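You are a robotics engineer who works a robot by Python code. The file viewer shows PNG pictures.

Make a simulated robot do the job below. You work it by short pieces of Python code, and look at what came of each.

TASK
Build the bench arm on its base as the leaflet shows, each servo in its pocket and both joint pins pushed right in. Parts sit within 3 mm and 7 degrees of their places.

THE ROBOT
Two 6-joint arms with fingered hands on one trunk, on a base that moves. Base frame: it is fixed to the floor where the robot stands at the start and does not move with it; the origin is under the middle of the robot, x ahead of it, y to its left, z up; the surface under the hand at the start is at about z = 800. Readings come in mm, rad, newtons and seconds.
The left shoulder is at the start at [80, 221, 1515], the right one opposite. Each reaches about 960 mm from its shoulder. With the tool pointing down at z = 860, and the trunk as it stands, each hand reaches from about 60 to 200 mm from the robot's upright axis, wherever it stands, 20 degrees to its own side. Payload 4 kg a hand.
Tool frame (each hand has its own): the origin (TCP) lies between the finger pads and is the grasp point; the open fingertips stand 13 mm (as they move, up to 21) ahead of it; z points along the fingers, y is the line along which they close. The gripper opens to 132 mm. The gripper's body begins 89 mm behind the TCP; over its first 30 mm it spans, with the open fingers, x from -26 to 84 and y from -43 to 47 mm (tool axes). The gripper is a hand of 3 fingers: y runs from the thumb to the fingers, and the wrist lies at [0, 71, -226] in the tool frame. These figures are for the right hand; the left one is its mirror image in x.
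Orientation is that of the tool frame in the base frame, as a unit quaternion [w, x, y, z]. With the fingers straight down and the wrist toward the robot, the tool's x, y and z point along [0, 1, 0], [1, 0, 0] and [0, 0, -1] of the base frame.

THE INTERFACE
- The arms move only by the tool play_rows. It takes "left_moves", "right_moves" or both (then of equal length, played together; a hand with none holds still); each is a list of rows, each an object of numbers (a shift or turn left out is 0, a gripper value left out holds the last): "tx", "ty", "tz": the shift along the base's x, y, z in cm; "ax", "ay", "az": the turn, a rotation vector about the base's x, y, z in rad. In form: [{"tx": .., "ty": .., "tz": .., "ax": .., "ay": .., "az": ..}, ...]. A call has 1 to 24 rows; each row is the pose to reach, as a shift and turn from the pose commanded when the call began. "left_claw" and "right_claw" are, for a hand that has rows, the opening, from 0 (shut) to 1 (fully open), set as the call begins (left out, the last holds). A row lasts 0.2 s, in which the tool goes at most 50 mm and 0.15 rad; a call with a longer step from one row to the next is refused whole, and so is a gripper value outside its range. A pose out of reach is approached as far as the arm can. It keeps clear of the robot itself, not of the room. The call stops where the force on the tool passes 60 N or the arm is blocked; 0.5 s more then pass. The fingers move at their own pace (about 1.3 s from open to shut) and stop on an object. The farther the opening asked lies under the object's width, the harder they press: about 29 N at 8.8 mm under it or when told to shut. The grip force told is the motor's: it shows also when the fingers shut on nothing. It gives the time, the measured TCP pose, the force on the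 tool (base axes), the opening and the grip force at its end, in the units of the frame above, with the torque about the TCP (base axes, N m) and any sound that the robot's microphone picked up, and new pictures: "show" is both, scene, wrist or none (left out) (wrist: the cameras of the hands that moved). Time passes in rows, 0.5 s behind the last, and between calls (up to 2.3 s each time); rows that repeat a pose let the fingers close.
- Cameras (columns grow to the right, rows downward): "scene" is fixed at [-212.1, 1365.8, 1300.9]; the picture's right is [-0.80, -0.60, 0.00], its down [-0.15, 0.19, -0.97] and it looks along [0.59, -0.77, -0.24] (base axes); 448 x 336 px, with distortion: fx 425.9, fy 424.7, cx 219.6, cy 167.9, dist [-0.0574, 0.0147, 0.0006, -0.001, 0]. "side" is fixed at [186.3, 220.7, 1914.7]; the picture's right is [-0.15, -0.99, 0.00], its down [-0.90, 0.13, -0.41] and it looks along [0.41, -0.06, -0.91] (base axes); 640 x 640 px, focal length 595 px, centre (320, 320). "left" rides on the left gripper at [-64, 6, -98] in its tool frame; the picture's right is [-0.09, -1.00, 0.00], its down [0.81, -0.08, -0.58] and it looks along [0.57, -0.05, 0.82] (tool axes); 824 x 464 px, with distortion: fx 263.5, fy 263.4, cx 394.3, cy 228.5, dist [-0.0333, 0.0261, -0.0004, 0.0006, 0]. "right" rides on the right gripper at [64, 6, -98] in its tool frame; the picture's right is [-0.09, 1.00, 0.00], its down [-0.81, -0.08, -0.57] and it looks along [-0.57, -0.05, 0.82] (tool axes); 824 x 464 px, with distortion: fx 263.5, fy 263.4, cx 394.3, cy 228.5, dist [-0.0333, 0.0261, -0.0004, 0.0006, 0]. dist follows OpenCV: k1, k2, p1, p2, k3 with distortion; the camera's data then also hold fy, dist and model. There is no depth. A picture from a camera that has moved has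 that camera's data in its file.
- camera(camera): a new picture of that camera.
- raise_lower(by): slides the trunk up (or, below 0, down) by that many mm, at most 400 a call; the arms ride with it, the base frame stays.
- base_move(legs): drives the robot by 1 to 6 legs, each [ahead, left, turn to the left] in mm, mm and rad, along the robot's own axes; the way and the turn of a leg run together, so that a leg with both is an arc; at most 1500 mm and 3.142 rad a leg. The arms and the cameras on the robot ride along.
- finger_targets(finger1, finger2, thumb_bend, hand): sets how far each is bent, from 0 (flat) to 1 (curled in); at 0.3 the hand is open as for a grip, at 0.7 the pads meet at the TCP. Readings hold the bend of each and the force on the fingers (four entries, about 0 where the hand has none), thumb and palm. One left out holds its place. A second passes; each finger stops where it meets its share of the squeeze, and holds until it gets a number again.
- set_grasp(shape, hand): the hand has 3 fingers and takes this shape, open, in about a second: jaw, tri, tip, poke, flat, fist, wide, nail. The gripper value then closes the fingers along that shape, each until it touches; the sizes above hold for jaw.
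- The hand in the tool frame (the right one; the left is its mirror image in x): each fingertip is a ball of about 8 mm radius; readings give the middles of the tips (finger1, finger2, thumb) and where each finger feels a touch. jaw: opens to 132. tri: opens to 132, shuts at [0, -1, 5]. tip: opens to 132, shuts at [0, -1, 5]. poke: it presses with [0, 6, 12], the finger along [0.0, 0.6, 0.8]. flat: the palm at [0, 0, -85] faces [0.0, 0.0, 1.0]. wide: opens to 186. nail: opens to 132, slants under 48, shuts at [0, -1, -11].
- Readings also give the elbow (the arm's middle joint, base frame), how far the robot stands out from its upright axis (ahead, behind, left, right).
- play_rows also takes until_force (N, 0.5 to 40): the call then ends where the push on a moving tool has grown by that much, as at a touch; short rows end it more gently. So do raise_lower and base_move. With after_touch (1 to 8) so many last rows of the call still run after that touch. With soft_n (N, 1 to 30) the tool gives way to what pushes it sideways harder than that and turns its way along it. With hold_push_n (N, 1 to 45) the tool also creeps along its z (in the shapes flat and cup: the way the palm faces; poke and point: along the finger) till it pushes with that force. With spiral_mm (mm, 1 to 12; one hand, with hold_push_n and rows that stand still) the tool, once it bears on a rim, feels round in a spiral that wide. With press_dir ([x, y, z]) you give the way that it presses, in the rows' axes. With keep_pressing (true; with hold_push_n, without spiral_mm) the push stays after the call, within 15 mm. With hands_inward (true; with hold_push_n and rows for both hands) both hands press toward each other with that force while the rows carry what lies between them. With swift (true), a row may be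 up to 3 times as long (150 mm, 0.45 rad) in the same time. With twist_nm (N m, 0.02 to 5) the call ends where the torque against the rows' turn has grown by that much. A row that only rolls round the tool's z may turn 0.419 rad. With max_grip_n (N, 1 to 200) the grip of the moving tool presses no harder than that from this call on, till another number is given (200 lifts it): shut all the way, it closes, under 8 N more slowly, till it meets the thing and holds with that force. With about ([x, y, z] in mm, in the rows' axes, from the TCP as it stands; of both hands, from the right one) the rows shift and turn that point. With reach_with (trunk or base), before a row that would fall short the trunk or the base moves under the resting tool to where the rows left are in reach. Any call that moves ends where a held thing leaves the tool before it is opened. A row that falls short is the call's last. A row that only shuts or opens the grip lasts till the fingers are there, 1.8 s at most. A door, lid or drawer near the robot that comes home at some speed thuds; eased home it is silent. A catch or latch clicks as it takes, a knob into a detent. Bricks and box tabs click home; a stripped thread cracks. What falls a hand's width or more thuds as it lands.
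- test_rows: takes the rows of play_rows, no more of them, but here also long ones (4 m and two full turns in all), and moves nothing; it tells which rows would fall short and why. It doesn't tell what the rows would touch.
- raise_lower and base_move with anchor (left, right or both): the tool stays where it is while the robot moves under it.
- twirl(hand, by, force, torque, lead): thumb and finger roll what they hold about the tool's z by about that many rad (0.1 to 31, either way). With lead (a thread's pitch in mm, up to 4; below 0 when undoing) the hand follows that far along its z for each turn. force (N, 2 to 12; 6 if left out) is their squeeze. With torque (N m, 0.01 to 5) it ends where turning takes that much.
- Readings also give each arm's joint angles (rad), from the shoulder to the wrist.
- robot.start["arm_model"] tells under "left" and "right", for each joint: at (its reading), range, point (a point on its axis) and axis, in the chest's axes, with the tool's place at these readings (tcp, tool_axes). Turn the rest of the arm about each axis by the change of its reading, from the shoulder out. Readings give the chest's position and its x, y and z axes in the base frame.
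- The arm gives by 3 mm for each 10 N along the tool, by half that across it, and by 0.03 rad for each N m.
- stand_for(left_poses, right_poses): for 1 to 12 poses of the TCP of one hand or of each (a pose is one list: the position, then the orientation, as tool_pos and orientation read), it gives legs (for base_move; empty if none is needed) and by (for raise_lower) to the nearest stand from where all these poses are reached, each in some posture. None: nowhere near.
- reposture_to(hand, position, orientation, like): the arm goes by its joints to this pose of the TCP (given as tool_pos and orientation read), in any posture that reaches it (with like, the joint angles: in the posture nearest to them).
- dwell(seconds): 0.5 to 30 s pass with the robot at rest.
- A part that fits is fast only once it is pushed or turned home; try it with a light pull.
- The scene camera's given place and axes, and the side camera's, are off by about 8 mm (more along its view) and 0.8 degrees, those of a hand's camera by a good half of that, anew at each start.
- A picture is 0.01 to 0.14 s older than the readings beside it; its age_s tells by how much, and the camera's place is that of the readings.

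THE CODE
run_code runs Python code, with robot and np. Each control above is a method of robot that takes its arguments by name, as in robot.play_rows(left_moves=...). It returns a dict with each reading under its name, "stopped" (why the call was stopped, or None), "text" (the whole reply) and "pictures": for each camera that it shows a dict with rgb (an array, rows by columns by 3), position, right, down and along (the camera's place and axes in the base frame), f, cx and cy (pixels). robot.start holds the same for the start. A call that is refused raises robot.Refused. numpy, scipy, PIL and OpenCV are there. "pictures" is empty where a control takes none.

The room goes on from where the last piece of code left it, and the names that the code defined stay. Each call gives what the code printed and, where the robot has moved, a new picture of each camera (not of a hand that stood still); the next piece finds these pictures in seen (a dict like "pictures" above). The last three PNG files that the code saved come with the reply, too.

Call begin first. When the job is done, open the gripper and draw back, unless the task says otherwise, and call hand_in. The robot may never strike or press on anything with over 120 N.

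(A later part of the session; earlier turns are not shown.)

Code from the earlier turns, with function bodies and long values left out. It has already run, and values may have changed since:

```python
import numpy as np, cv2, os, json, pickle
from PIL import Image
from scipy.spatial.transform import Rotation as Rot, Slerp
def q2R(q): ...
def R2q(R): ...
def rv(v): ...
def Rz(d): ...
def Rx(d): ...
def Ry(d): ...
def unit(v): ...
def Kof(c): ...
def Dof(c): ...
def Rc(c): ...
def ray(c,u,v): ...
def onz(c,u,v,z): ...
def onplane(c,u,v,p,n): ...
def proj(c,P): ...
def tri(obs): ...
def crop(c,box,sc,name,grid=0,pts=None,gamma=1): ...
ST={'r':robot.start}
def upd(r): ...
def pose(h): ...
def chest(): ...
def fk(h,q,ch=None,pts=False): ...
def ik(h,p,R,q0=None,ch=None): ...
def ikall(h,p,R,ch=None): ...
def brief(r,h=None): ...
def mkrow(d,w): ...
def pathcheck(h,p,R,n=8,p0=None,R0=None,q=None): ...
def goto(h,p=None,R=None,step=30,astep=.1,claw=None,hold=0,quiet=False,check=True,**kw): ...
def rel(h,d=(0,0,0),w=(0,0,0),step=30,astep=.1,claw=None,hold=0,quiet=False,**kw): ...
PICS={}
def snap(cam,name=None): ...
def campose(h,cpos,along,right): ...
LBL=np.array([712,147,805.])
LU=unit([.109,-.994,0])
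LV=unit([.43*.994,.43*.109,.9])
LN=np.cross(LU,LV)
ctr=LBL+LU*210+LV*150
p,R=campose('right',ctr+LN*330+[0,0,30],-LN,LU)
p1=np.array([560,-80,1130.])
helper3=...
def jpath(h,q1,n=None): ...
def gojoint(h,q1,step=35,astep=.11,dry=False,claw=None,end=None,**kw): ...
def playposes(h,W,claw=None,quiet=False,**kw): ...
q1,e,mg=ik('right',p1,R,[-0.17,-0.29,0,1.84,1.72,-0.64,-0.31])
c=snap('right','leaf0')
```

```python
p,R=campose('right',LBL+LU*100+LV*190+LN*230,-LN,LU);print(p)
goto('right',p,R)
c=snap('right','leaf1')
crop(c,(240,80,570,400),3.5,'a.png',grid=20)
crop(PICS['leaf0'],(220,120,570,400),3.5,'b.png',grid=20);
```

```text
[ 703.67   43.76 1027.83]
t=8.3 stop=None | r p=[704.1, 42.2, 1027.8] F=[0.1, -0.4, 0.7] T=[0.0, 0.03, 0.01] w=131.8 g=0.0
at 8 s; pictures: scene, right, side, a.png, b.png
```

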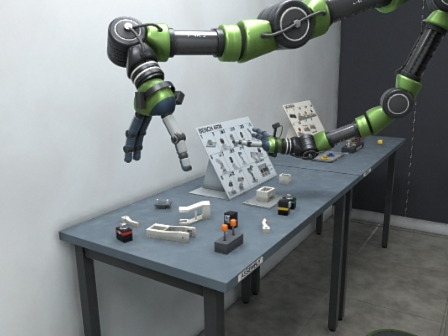

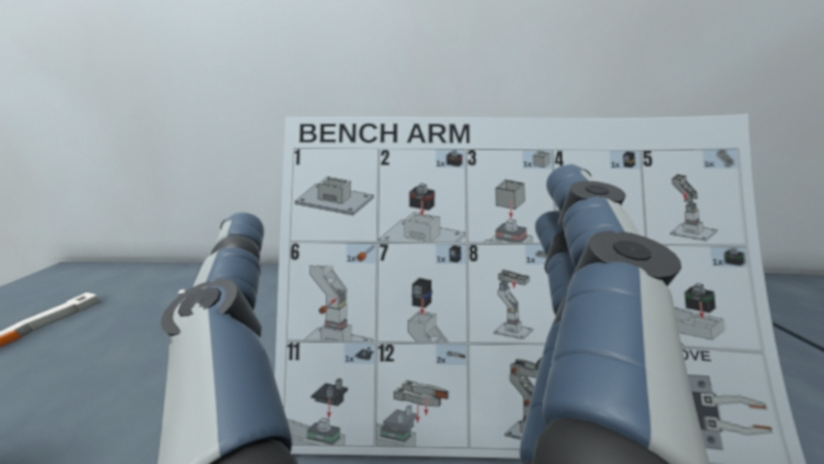

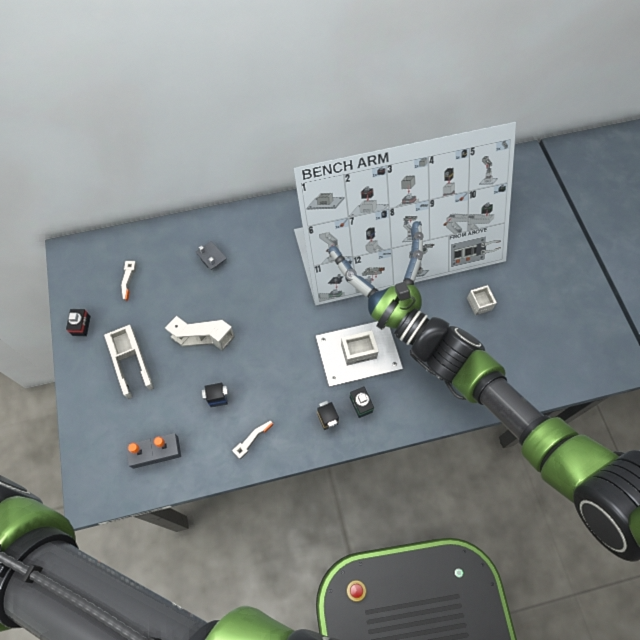

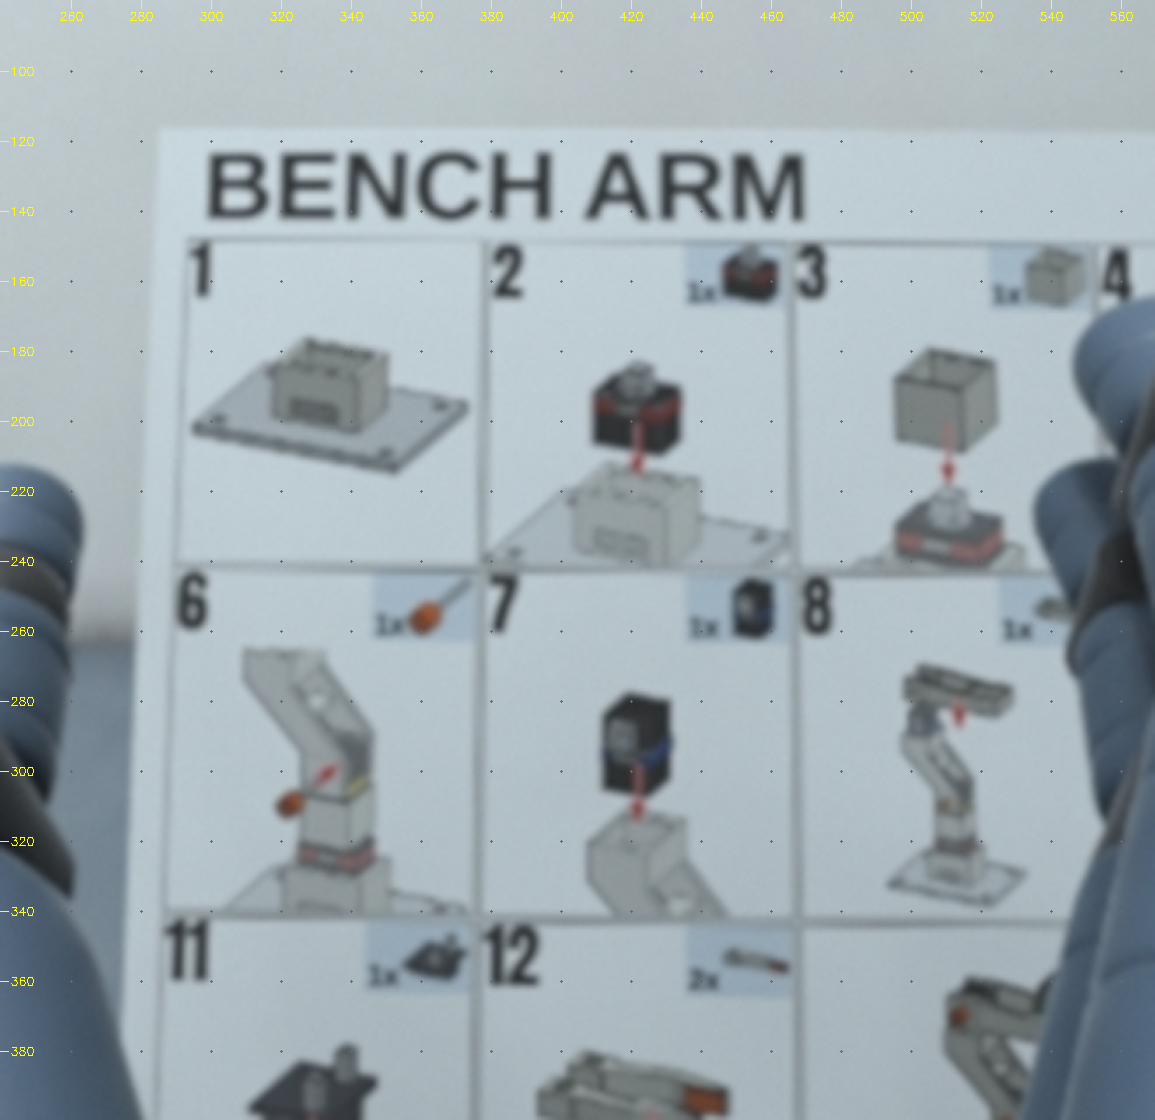

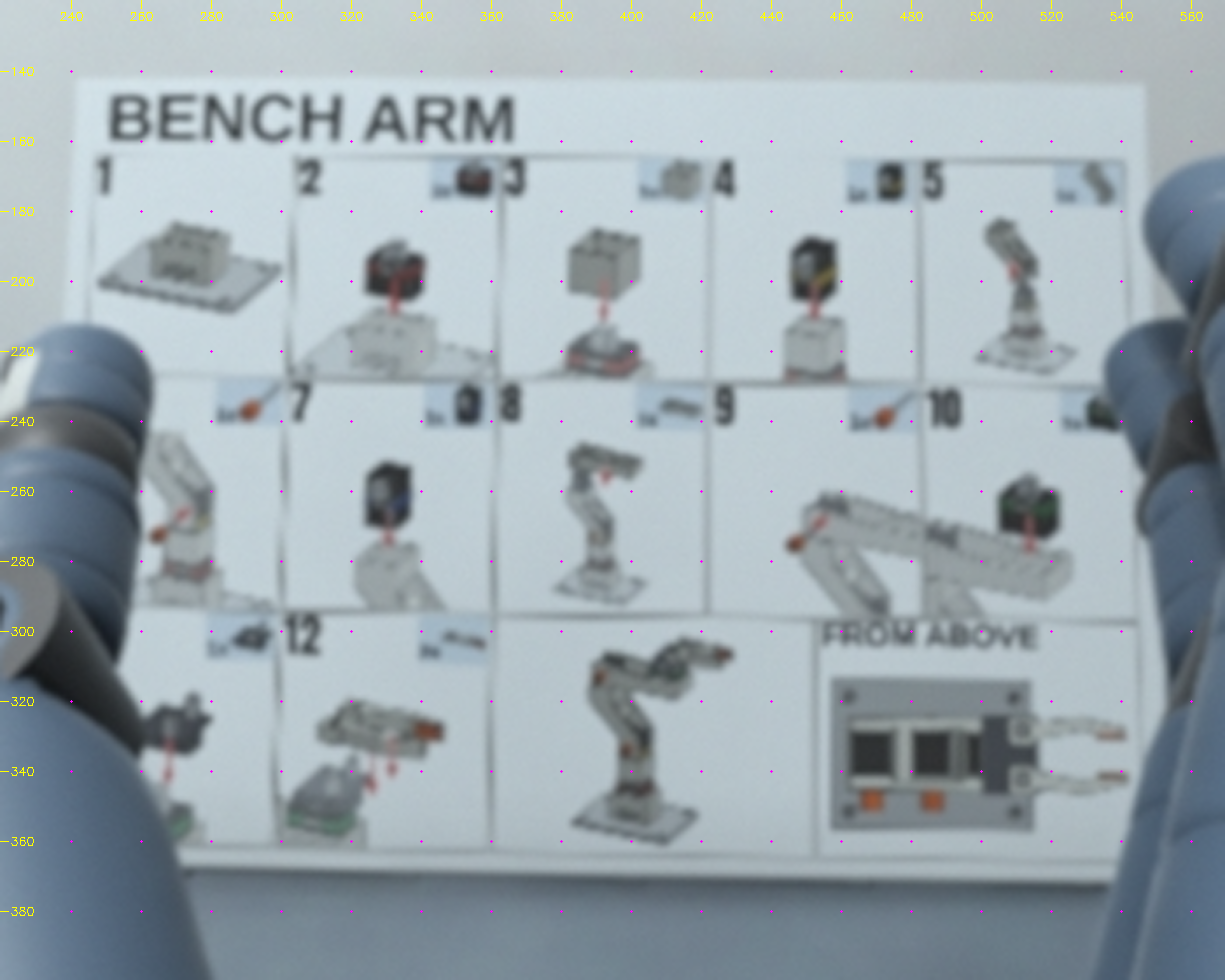

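```python
A,B=PICS['leaf0'],PICS['leaf1']
pr=[((241.5,142),(285,116)),((546.5,144),(748,114)),((361.5,228.5),(466.5,243.5)),((360.8,295.5),(468,342.5)),((300.3,294.8),(376,341.7)),((303.8,164.5),(378.2,148.5))]
P=[]
for a,b in pr:
    x,e=tri([(A,*a),(B,*b)]);print(x,e);P.append(x)
P=np.array(P);m=P.mean(0);n=np.linalg.svd(P-m)[2][2];n*=np.sign(n[2]);print(n,(P-m)@n)
LN=n;LU=unit(np.cross([0,0,1],LN));LV=np.cross(LN,LU);LTL=P[0];print(LU,LV)
for uv in [(360,363),(452,364),(544,365),(540,371)]: 
    x=onplane(A,*uv,m,n);print(x,(x-LTL)@LU,(x-LTL)@LV)
p,R=campose('left',LTL+LU*130-LV*130+LN*250,-LN,LU);print(p,ikall('left',p,R))
p,R=campose('left',LTL+LU*340-LV*230+LN*165,-LN,LU);print(p,ikall('left',p,R))
print(ST['r']['right_joint angles'])
```

```text
[ 852.22  163.01 1064.59] [array([-0., -0.]), array([0. , 0.1])]
[ 891.93 -255.24 1062.24] [array([0. , 0.2]), array([ 0.1, -0.3])]
[809.86 -10.98 960.53] [array([-0. ,  0.1]), array([ 0. , -0.2])]
[767.49 -15.4  883.47] [array([ 0.1, -0.2]), array([-0.1,  0.4])]
[761.76  66.05 881.45] [array([ 0.1, -0.2]), array([-0.1,  0.3])]
[ 844.29   73.06 1036.88] [array([-0., -0.]), array([0., 0.])]
[-0.87 -0.08  0.48] [-0.43 -0.64  1.02  1.1  -1.79  0.74]
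[ 0.1 -1.   0. ] [0.48 0.05 0.88]
[725.92 -19.01 805.52] 168.9033206813984 -296.0887897955791
[ 737.6  -138.75  805.53] 289.21455317896675 -296.077592162052
[ 749.04 -257.92  805.21] 408.9245576466211 -296.4487132382185
[ 744.83 -252.93  798.49] 403.5567739459689 -304.1190121066469
[ 688.49   15.11 1018.81] [(array([-0.39,  0.17,  0.  ,  1.05, -0.52,  0.42,  1.91]), 1.01), (array([-0.39,  0.17,  0.  ,  1.05,  2.63, -0.42, -1.23]), 0.24)]
[ 734.88 -191.36  890.2 ] []
[-0.391, 0.276, 0.0, 0.897, 2.386, -0.62, -1.063]
at 8 s; pictures: none, as the robot has not moved
```

```python
goto('right',[600,-100,1080])
goto('right',[560,-450,1200])
print(ST['r']['right_joint angles'])
p,R=campose('left',LTL+LU*100-LV*80+LN*300,-LN,LU);print(p)
q1,e,mg=ik('left',p,R,[-0.39,0.17,0,1.05,-0.52,0.42,1.91]);print(q1,e)
gojoint('left',q1,dry=True)
```

```text
t=10.3 stop=None | r p=[601.2, -101.2, 1078.4] F=[0.4, -0.6, 0.1] T=[-0.03, 0.01, 0.01] w=131.8 g=0.1
t=13.4 stop=None | r p=[558.6, -449.1, 1201.6] F=[0.9, 0.6, 1.3] T=[-0.05, -0.03, 0.0] w=131.8 g=0.1
[0.89, 0.093, 0.0, 1.663, 1.665, -1.679, 0.016]
[ 666.03   43.06 1086.74]
[-0.35  0.01  0.    1.46 -1.11  0.28  2.53] 1.6928875105683506e-11
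[ 411.7   814.94 1106.18] z [ 0.02  0.12 -0.99] y [1.   0.   0.02]
[ 465.73  823.53 1088.78] z [ 0.09  0.34 -0.94] y [1.   0.   0.09]
[ 522.61  821.8  1080.66] z [ 0.19  0.52 -0.83] y [ 0.98 -0.02  0.21]
[ 579.58  808.01 1080.25] z [ 0.31  0.66 -0.68] y [ 0.93 -0.07  0.35]
[ 633.63  781.64 1085.58] z [ 0.43  0.74 -0.51] y [ 0.85 -0.14  0.5 ]
[ 681.89  743.39 1094.55] z [ 0.54  0.78 -0.33] y [ 0.72 -0.22  0.65]
[ 722.11  695.02 1105.07] z [ 0.62  0.77 -0.16] y [ 0.55 -0.28  0.79]
[ 752.91  638.92 1115.3 ] z [0.67 0.74 0.01] y [ 0.34 -0.31  0.89]
[ 773.92  577.69 1123.73] z [0.7  0.7  0.14] y [ 0.11 -0.3   0.95]
[ 785.63  513.7  1129.33] z [0.71 0.66 0.25] y [-0.13 -0.22  0.97]
[ 789.13  448.68 1131.53] z [0.72 0.62 0.31] y [-0.33 -0.09  0.94]
[ 785.67  383.64 1130.21] z [0.74 0.58 0.35] y [-0.49  0.1   0.87]
[ 776.3   318.8  1125.59] z [0.77 0.54 0.35] y [-0.57  0.32  0.76]
[ 764.31  264.74 1119.6 ] z [0.8  0.5  0.33] y [-0.57  0.5   0.65]
[ 748.37  210.4  1112.07] z [0.85 0.43 0.29] y [-0.52  0.68  0.52]
[ 727.92  155.67 1103.41] z [0.91 0.35 0.24] y [-0.42  0.83  0.38]
[ 702.11  100.73 1094.04] z [0.96 0.24 0.18] y [-0.27  0.93  0.24]
[ 669.91   46.2  1084.36] z [0.99 0.09 0.11] y [-0.1   0.99  0.09]
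[ 669.91   46.2  1084.36] z [0.99 0.09 0.11] y [-0.1   0.99  0.09]
at 13 s; pictures: scene, right, side
```

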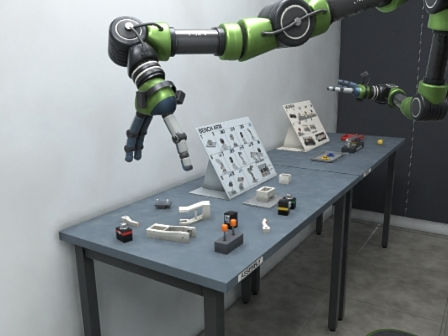

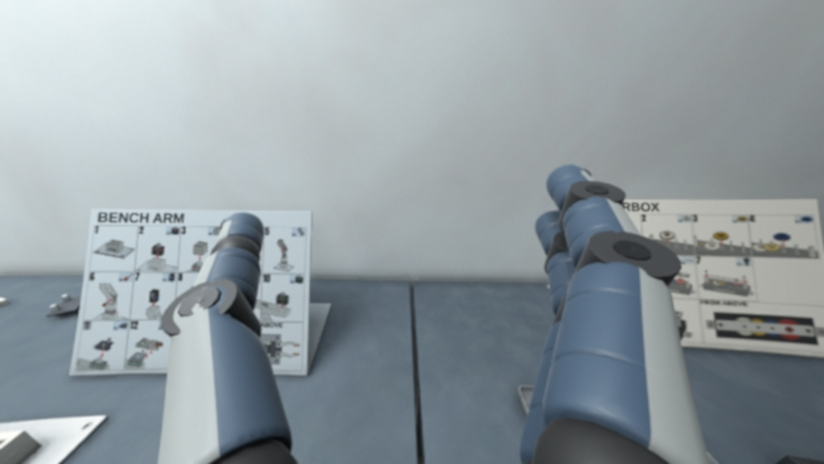

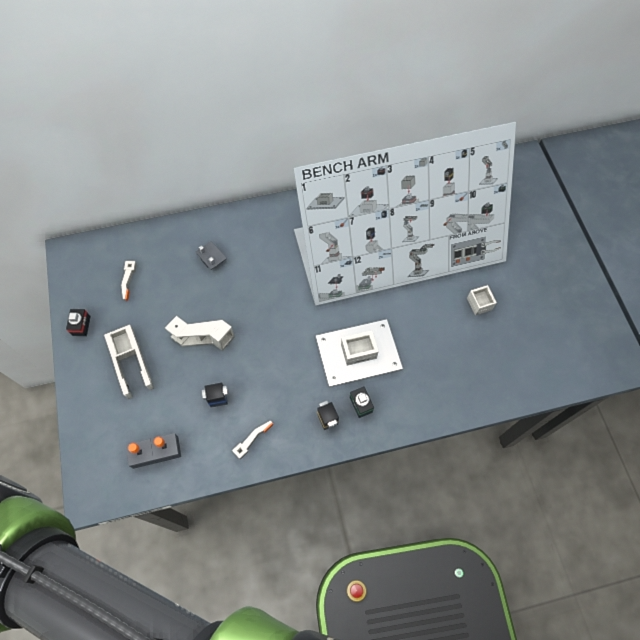

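```python
q1,e,mg=ik('left',p,R,[-0.35,0.01,0,1.46,2.03,-0.28,-0.6]);print(q1,e)
L=jpath('left',q1); print(np.array([l[0] for l in L[::20]]))
if max(l[0][0] for l in L)<850 and min(l[0][2] for l in L)>1000:
    gojoint('left',q1,end=(p,R))
    print(ST['r']['left_joint angles'])
    c=snap('left','leaf2')
```

```text
[-0.35  0.01  0.    1.46  2.03 -0.28 -0.61] 6.093676959883442e-11
[[ 382.53  804.46 1121.08]
 [ 515.86  737.01 1068.74]
 [ 634.14  640.6  1039.59]
 [ 725.88  526.08 1033.75]
 [ 784.85  407.32 1047.29]
 [ 810.98  297.84 1072.88]
 [ 809.38  207.5  1101.24]
 [ 787.95  140.51 1122.9 ]
 [ 754.37   95.12 1130.04]
 [ 713.48   65.2  1118.1 ]
 [ 666.03   43.06 1086.74]]
t=22.2 stop=None | l p=[663.8, 41.9, 1090.2] F=[0.4, -0.9, -0.1] T=[0.03, -0.02, -0.01] w=131.8 g=0.1
[-0.356, -0.002, 0.0, 1.485, 2.011, -0.26, -0.585]
at 22 s; pictures: scene, left, side
```

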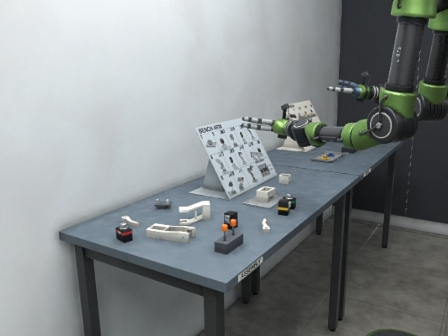

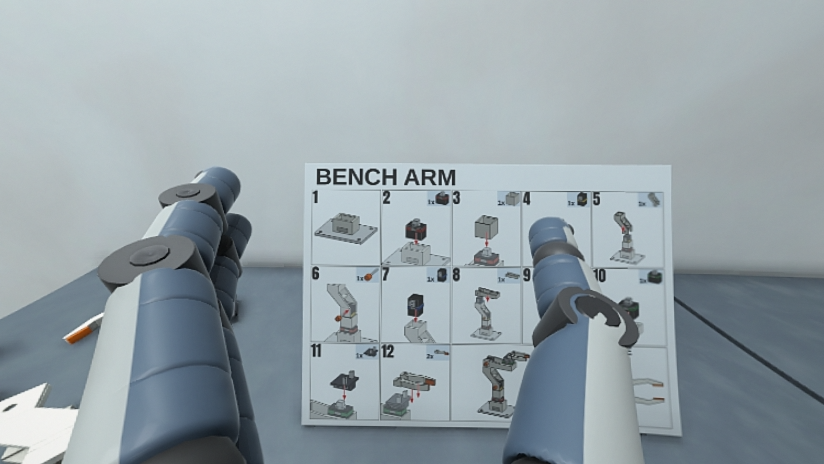

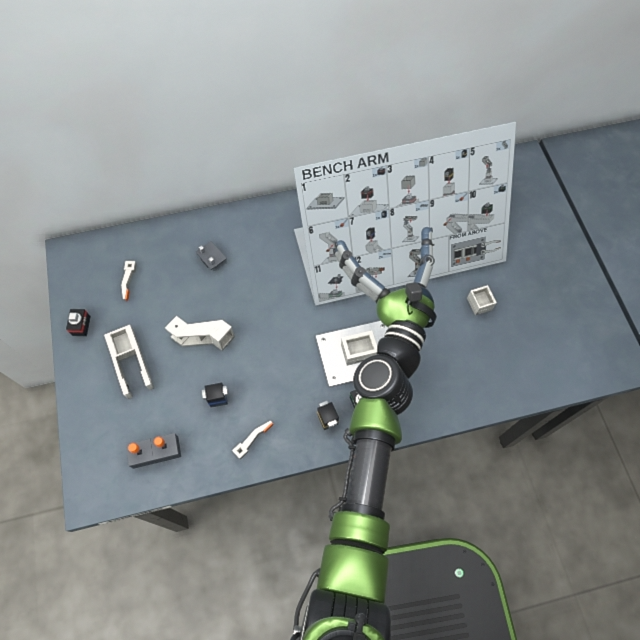

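```python
def leafview(u,v,d,tilt=0):
    al=rv(LU*np.radians(-tilt))@(-LN)
    return campose('left',LTL+LU*u-LV*v+LN*d,al,LU)
def rect(c,u0,u1,v0,v1,s,name):
    U,V=np.meshgrid(np.arange(u0,u1,1/s),np.arange(v0,v1,1/s))
    P=LTL+U[...,None]*LU-V[...,None]*LV
    uv=proj(c,P.reshape(-1,3)).reshape(*U.shape,2).astype(np.float32)
    a=cv2.remap(c['rgb'],uv[...,0],uv[...,1],cv2.INTER_CUBIC)
    if name: Image.fromarray(a).save(name)
    return a
for i,(u,v) in enumerate([(95,110),(250,110),(335,110)]):
    p,R=leafview(u,v,160); print(p,ik('left',p,R)[1:])
p,R=leafview(95,110,160);goto('left',p,R);c=snap('left','leaf3');rect(c,0,190,25,215,6,'a.png')
p,R=leafview(250,110,160);goto('left',p,R);c=snap('left','leaf4');rect(c,160,340,25,215,6,'b.png');
```

```text
[773.15  58.53 992.86] (0.5495784806107985, 0.17624854838425222)
[788.18 -95.74 992.86] (36.674983900687145, 3.031560010313683e-05)
[ 796.43 -180.34  992.86] (66.88003100235278, 3.4712059280295193e-06)
t=23.9 stop=None | l p=[774.0, 59.5, 990.8] F=[-0.7, -0.4, 0.3] T=[0.01, -0.01, -0.03] w=131.8 g=0.1
(array([-0.27,  0.63,  0.  ,  0.21,  2.67, -0.8 , -1.36]), 4.606542278999997, 0.17641810014089296)
(array([-0.31,  0.64,  0.  ,  0.21,  2.71, -0.77, -1.38]), 7.995448726931691, 0.15460519511208304)
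(array([-0.34,  0.65,  0.  ,  0.21,  2.74, -0.74, -1.4 ]), 11.775763167800843, 0.11800772515581226)
(array([-0.37,  0.66,  0.  ,  0.21,  2.78, -0.71, -1.42]), 15.946293134971775, 0.08354542132388332)
(array([-0.41,  0.67,  0.  ,  0.21,  2.81, -0.68, -1.43]), 20.505434687190252, 0.05135074042746979)
(array([-0.44,  0.69,  0.  ,  0.21,  2.84, -0.65, -1.45]), 25.45117545025853, 0.02189536882592069)
(array([-0.46,  0.7 ,  0.  ,  0.21,  2.86, -0.62, -1.45]), 30.785274075693533, 0.0005425105640384231)
(array([-0.49,  0.71,  0.  ,  0.22,  2.86, -0.58, -1.45]), 36.57451251207523, 1.1538075138872728e-05)
Traceback (most recent call last):
  File "code11", line 15, in <module>
    p,R=leafview(250,110,160);goto('left',p,R);c=snap('left','leaf4');rect(c,160,340,25,215,6,'b.png');
                              ~~~~^^^^^^^^^^^^
Exception: path unreachable
at 24 s; pictures: scene, left, side, a.png
```

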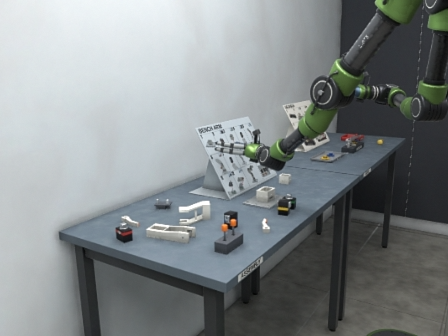

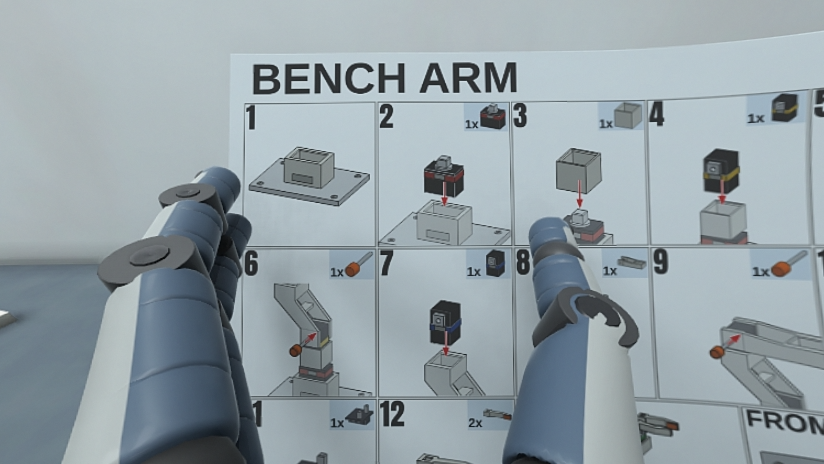

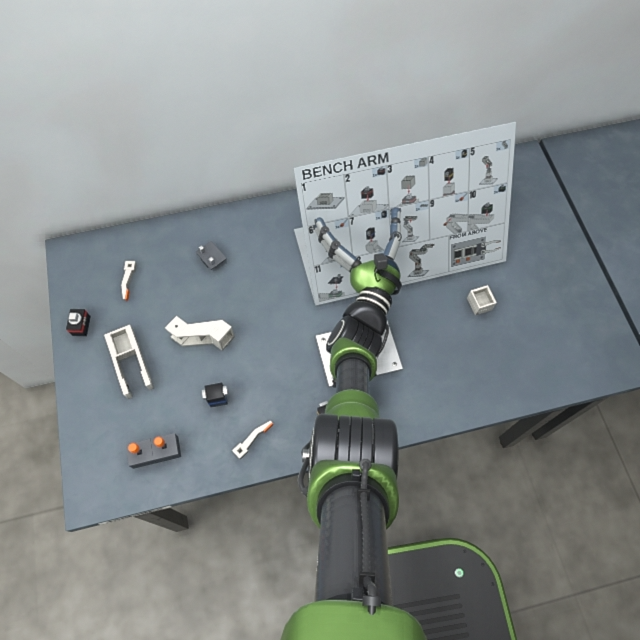

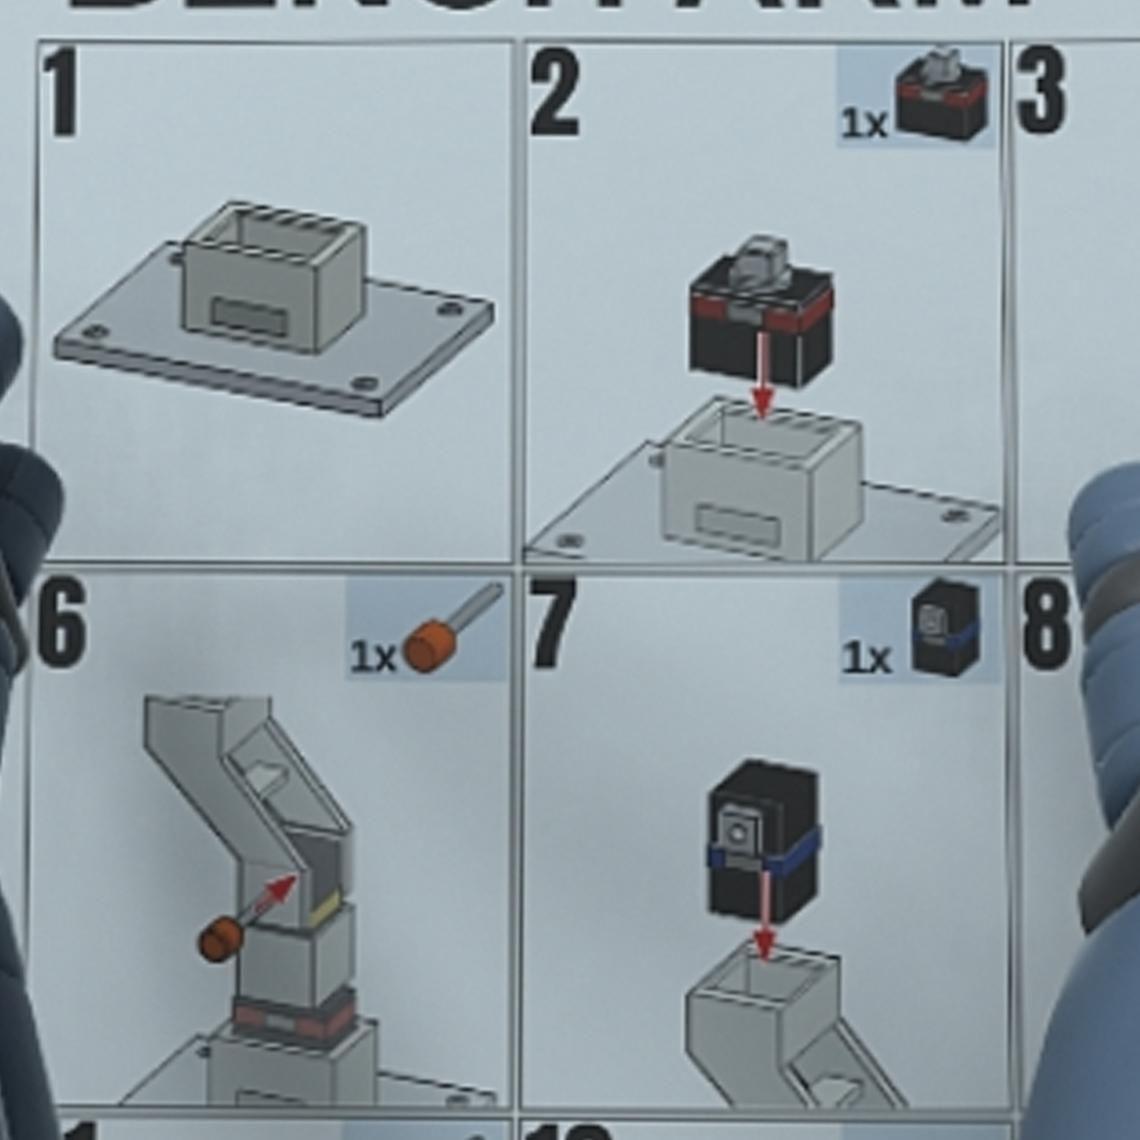

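```python
p,R=leafview(95,110,200);goto('left',p,R)
r=upd(robot.raise_lower(by=-170,anchor='left'));brief(r);print(r['left_joint angles'],r['left_elbow'],r['right_elbow'],r['chest position'])
for i,(u,v,t) in enumerate([(250,110,0),(335,110,0),(335,170,12),(220,170,12),(95,170,12)]):
    p,R=leafview(u,v,160,t); q,e,mg=ik('left',p,R); print(p,R[:,2],e,mg,q,fk('left',q,pts=True)[2][5], (p+R@[-12,74,5]-LTL)@LN-8)
```

```text
t=24.9 stop=None | l p=[739.6, 52.9, 1012.0] F=[-0.1, 0.7, 0.5] T=[-0.04, 0.01, -0.02] w=131.8 g=0.1
t=28.0 stop=None | l p=[740.2, 52.6, 1014.2] F=[-0.7, -0.1, 0.2] T=[-0.01, 0.01, -0.01] w=131.8 g=0.0 | r p=[558.0, -451.1, 1030.6] F=[-0.7, -0.7, 0.6] T=[0.02, -0.03, -0.01] w=131.8 g=0.1
[-0.271, 0.168, 0.0, 1.557, 1.229, -0.353, 0.23] [178.4, 191.5, 980.8] [123.0, -279.8, 975.2] [3.5, -2.8, 1344.2]
[788.18 -95.74 992.86] [0.99 0.1  0.11] 1.6887658381691955e-10 0.6202949748723308 [-0.5   0.48  0.    1.04  2.24 -0.12 -0.81] [557.54 -47.24 974.4 ] 41.85266155672026
[ 796.43 -180.34  992.86] [0.99 0.1  0.11] 1.273303543638766e-12 0.6188189455084662 [-0.62  0.7   0.    0.65  0.09  0.24  1.34] [ 565.79 -131.83  974.49] 41.85266155672026
[ 754.42 -184.43  919.77] [ 0.99  0.1  -0.1 ] 3.819431810068285e-11 0.7425944267599183 [-0.67  0.59  0.    0.78  0.73  0.09  0.84] [ 524.88 -135.8   948.53] 39.56623441181167
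[743.27 -69.98 919.77] [ 0.99  0.1  -0.1 ] 5.094258556746971e-13 1.1679893947125835 [-0.5   0.32  0.    1.2   0.86 -0.14  0.69] [513.72 -21.34 948.52] 39.566234411811614
[731.14  54.44 919.77] [ 0.99  0.1  -0.1 ] 4.876562407987023e-13 1.1310988593027134 [-0.26  0.15  0.    1.43  1.15 -0.38  0.4 ] [501.59 103.07 948.5 ] 39.56623441181164
at 28 s; pictures: scene, right, left, side
```

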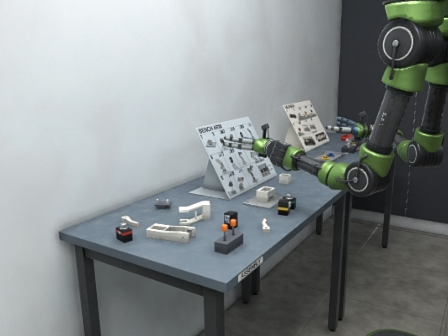

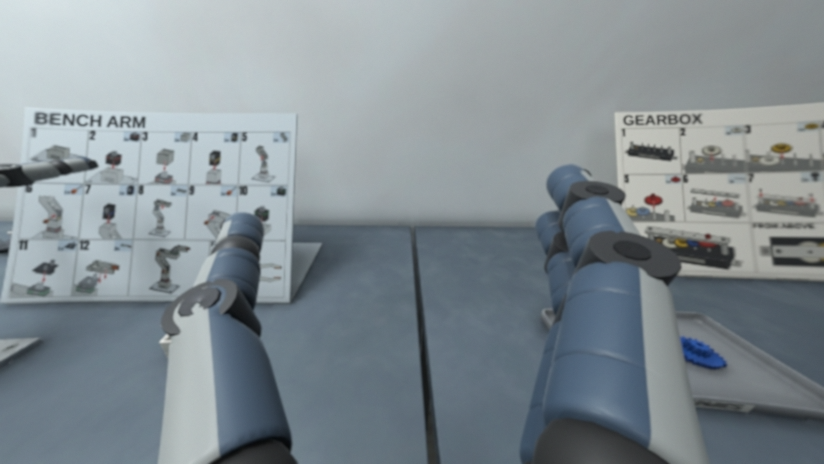

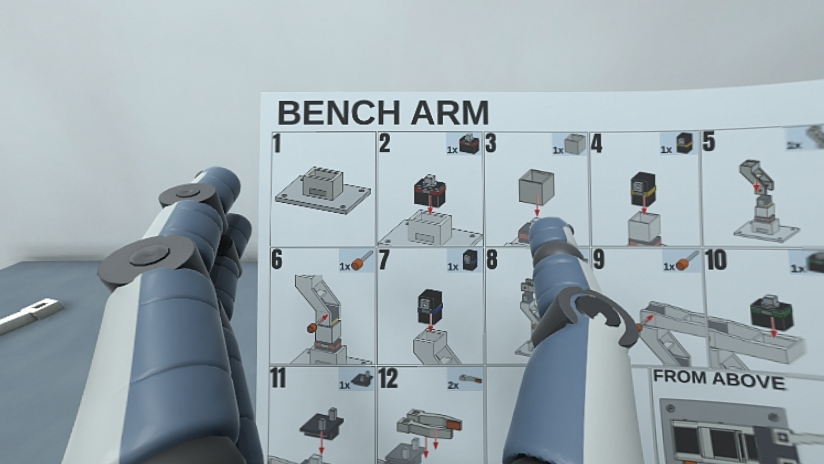

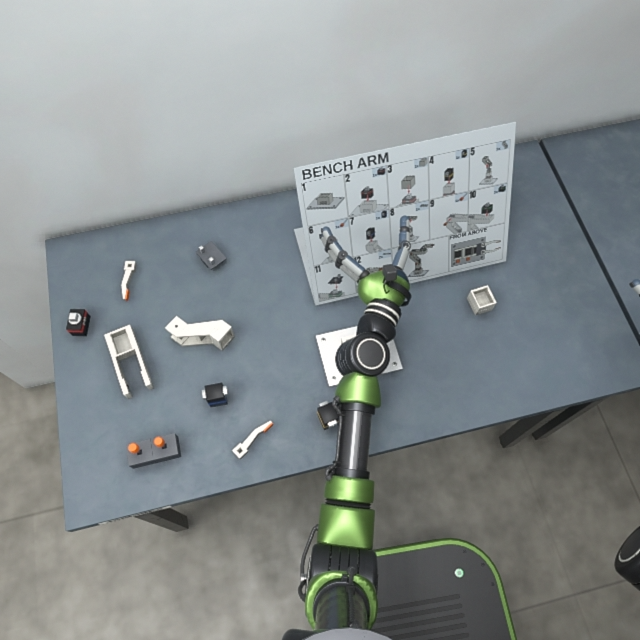

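```python
def leafview(u,v,d,tilt=0,yaw=0):
    al=Rz(yaw)@rv(LU*np.radians(-tilt))@(-LN)
    return campose('left',LTL+LU*u-LV*v+LN*d,al,Rz(yaw)@LU)
views=[(210,100,160,8,-10),(310,100,160,8,-17),(310,185,160,15,-17),(200,185,160,15,-10),(95,185,155,15,0)]
q=None;ok=True
for vw in views:
    p,R=leafview(*vw); q,e,mg=ik('left',p,R,q); cl=min((p+R@t-LTL)@LN-8 for t in([-12,74,5],[12,74,5],[0,-75,4]));print(p,e,mg,q,cl); ok&=cl>18 and e<1
if ok:
  for i,vw in enumerate(views):
    p,R=leafview(*vw);goto('left',p,R);snap('left','leaf%d'%(4+i))
  rect(PICS['leaf4'],160,340,25,215,6,'a.png');rect(PICS['leaf5'],240,420,25,215,6,'b.png');rect(PICS['leaf6'],240,420,115,305,6,'c.png')
```

```text
[780.74 -73.01 987.6 ] 8.899390286956519e-10 1.215042327238151 [-0.39  0.39  0.    1.25  1.19 -0.41  0.33] 19.02450919361423
[ 788.67 -184.13  987.6 ] 5.065981537230678e-13 0.909036792621319 [-0.52  0.58  0.    0.94  1.46 -0.38  0.04] 13.905529061476699
[ 739.15 -186.36  901.97] 6.132113976135783e-13 0.9049354781667958 [-0.56  0.48  0.    0.94  1.47 -0.34  0.08] 16.19304095339241
[730.1  -66.36 901.97] 5.832700857340572e-13 1.2262133763637004 [-0.42  0.27  0.    1.26  1.2  -0.39  0.36] 21.54958857209176
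[724.35  53.77 899.55] 4.2017798745993887e-13 1.142455922353042 [-0.26  0.14  0.    1.42  1.1  -0.38  0.47] 26.505992180468006
at 28 s; pictures: none, as the robot has not moved
```

```python
views=[(210,100,163,8,-10),(310,100,168,8,-17),(310,185,168,15,-17),(200,185,162,15,-10),(95,185,155,15,0)]
for i,vw in enumerate(views):
    p,R=leafview(*vw);goto('left',p,R,step=20);snap('left','leaf%d'%(4+i))
rect(PICS['leaf4'],160,340,25,215,6,'a.png');rect(PICS['leaf5'],240,420,25,215,6,'b.png');rect(PICS['leaf6'],240,420,115,305,6,'c.png');
```

```text
t=30.0 stop=None | l p=[777.5, -74.8, 988.7] F=[-0.6, -0.7, 0.0] T=[-0.04, -0.02, -0.01] w=131.8 g=0.1
t=31.6 stop=None | l p=[780.9, -184.0, 989.1] F=[-0.9, -0.1, 0.5] T=[-0.02, 0.03, 0.03] w=131.8 g=0.1
t=33.1 stop=None | l p=[731.5, -185.9, 907.6] F=[-0.2, 0.6, -0.7] T=[-0.01, 0.01, -0.01] w=131.8 g=0.1
t=34.8 stop=None | l p=[730.3, -65.6, 901.9] F=[0.2, 0.3, 0.4] T=[-0.04, -0.05, 0.02] w=131.8 g=0.2
t=36.6 stop=None | l p=[723.3, 53.0, 899.2] F=[-0.6, 0.2, -0.9] T=[0.0, -0.01, -0.02] w=131.8 g=0.0
at 37 s; pictures: scene, left, side, a.png, b.png, c.png
```

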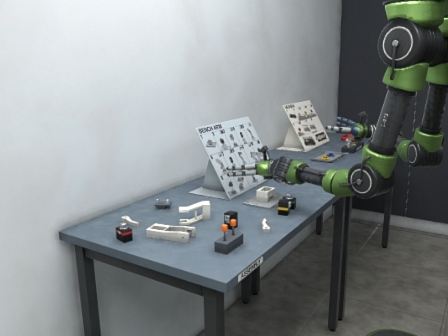

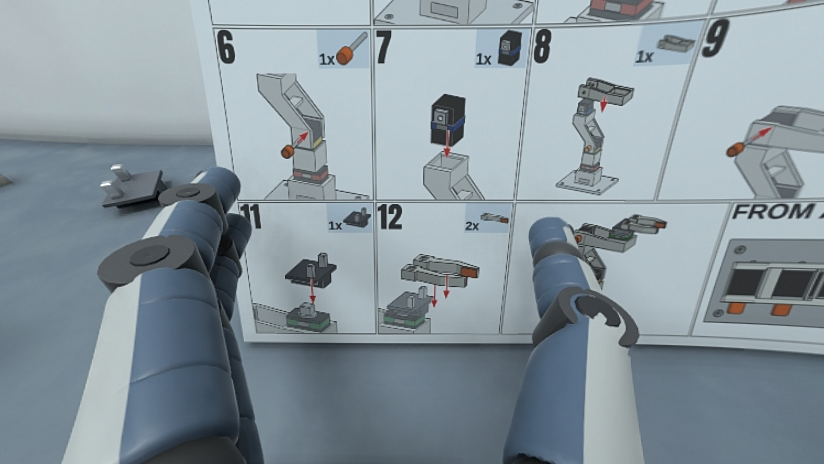

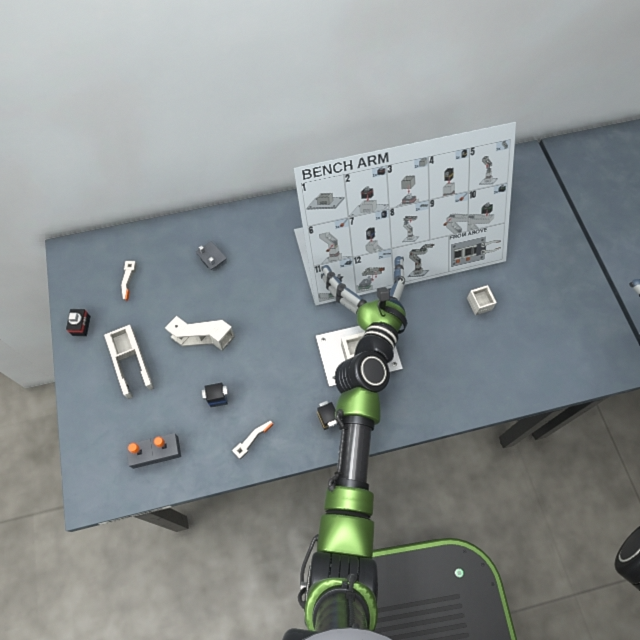

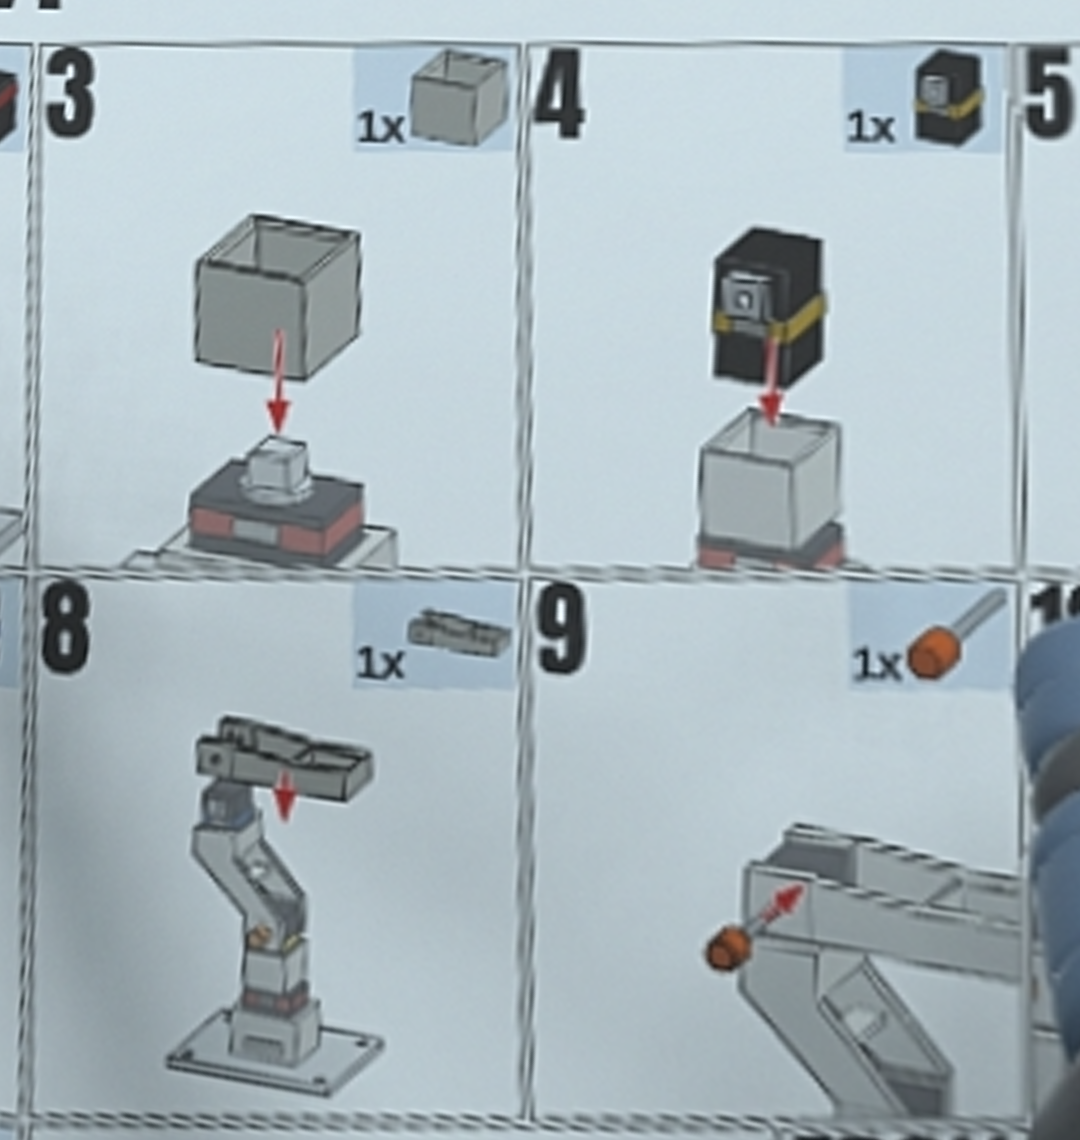

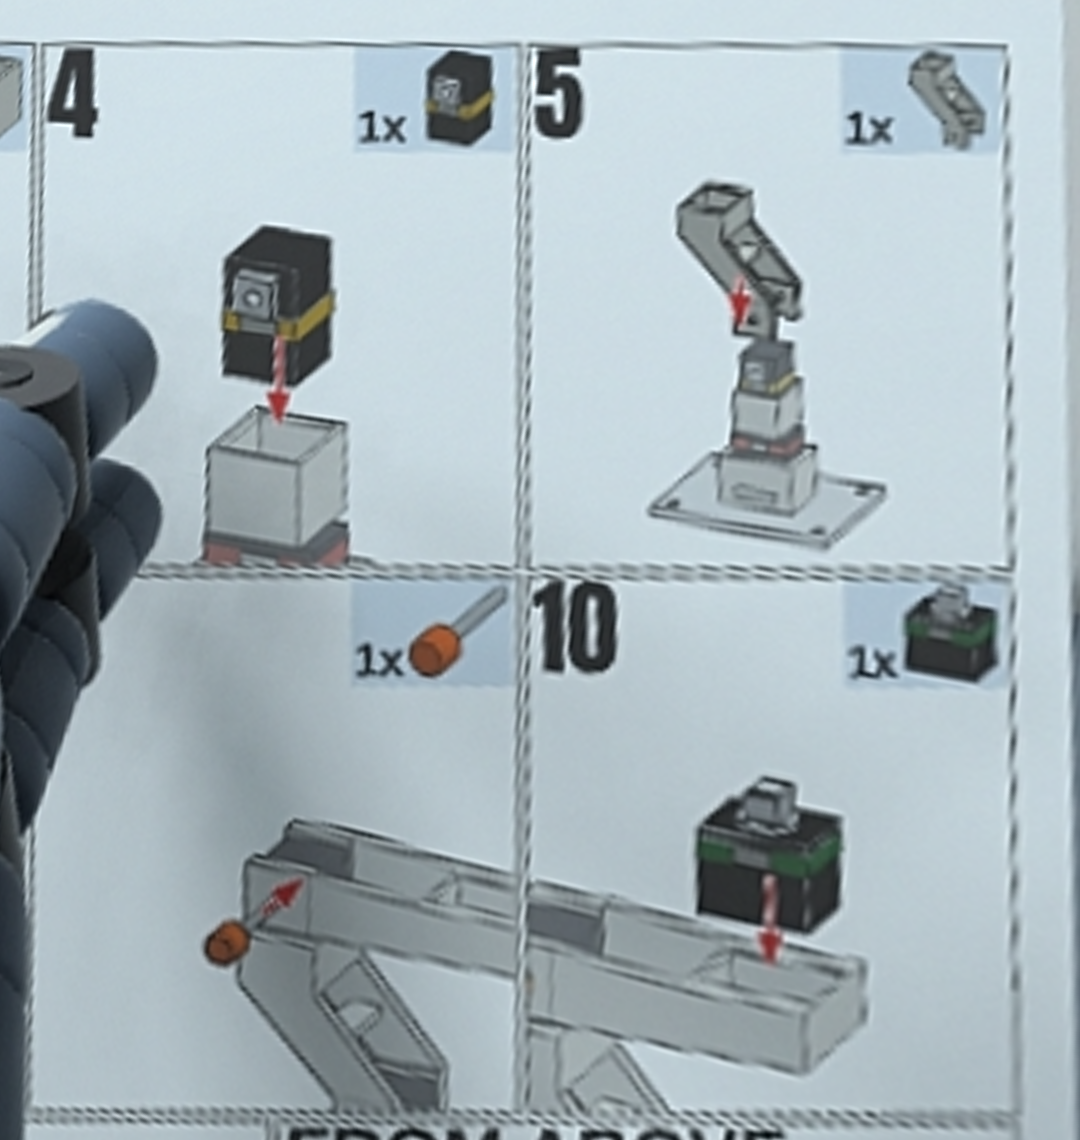

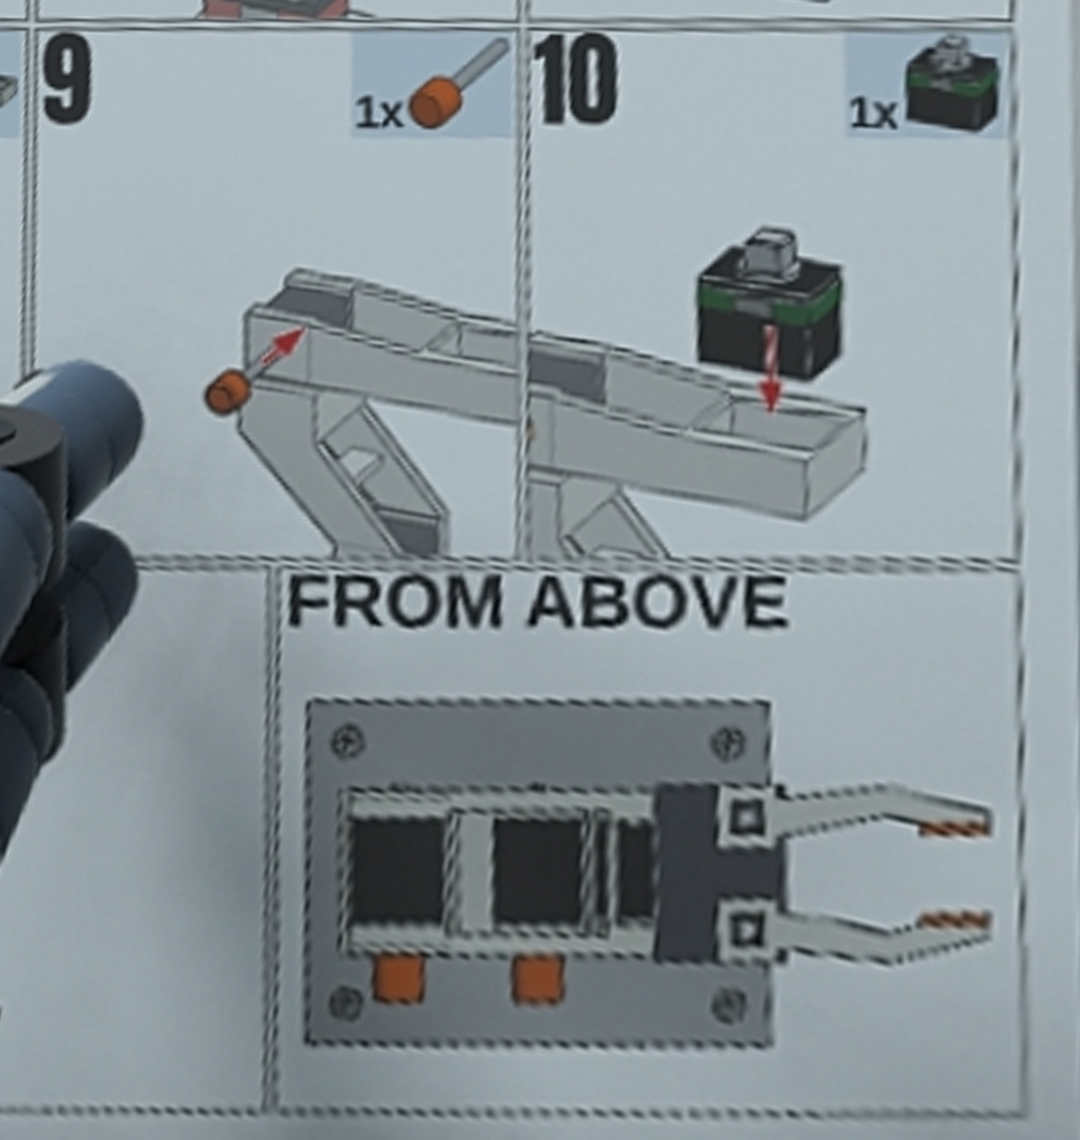

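```python
rect(PICS['leaf7'],160,300,115,305,7,'a.png');rect(PICS['leaf8'],0,180,200,305,8,'b.png');rect(PICS['leaf6'],280,420,200,305,9,'c.png');
```

```text
at 37 s; pictures: a.png, b.png, c.png
```

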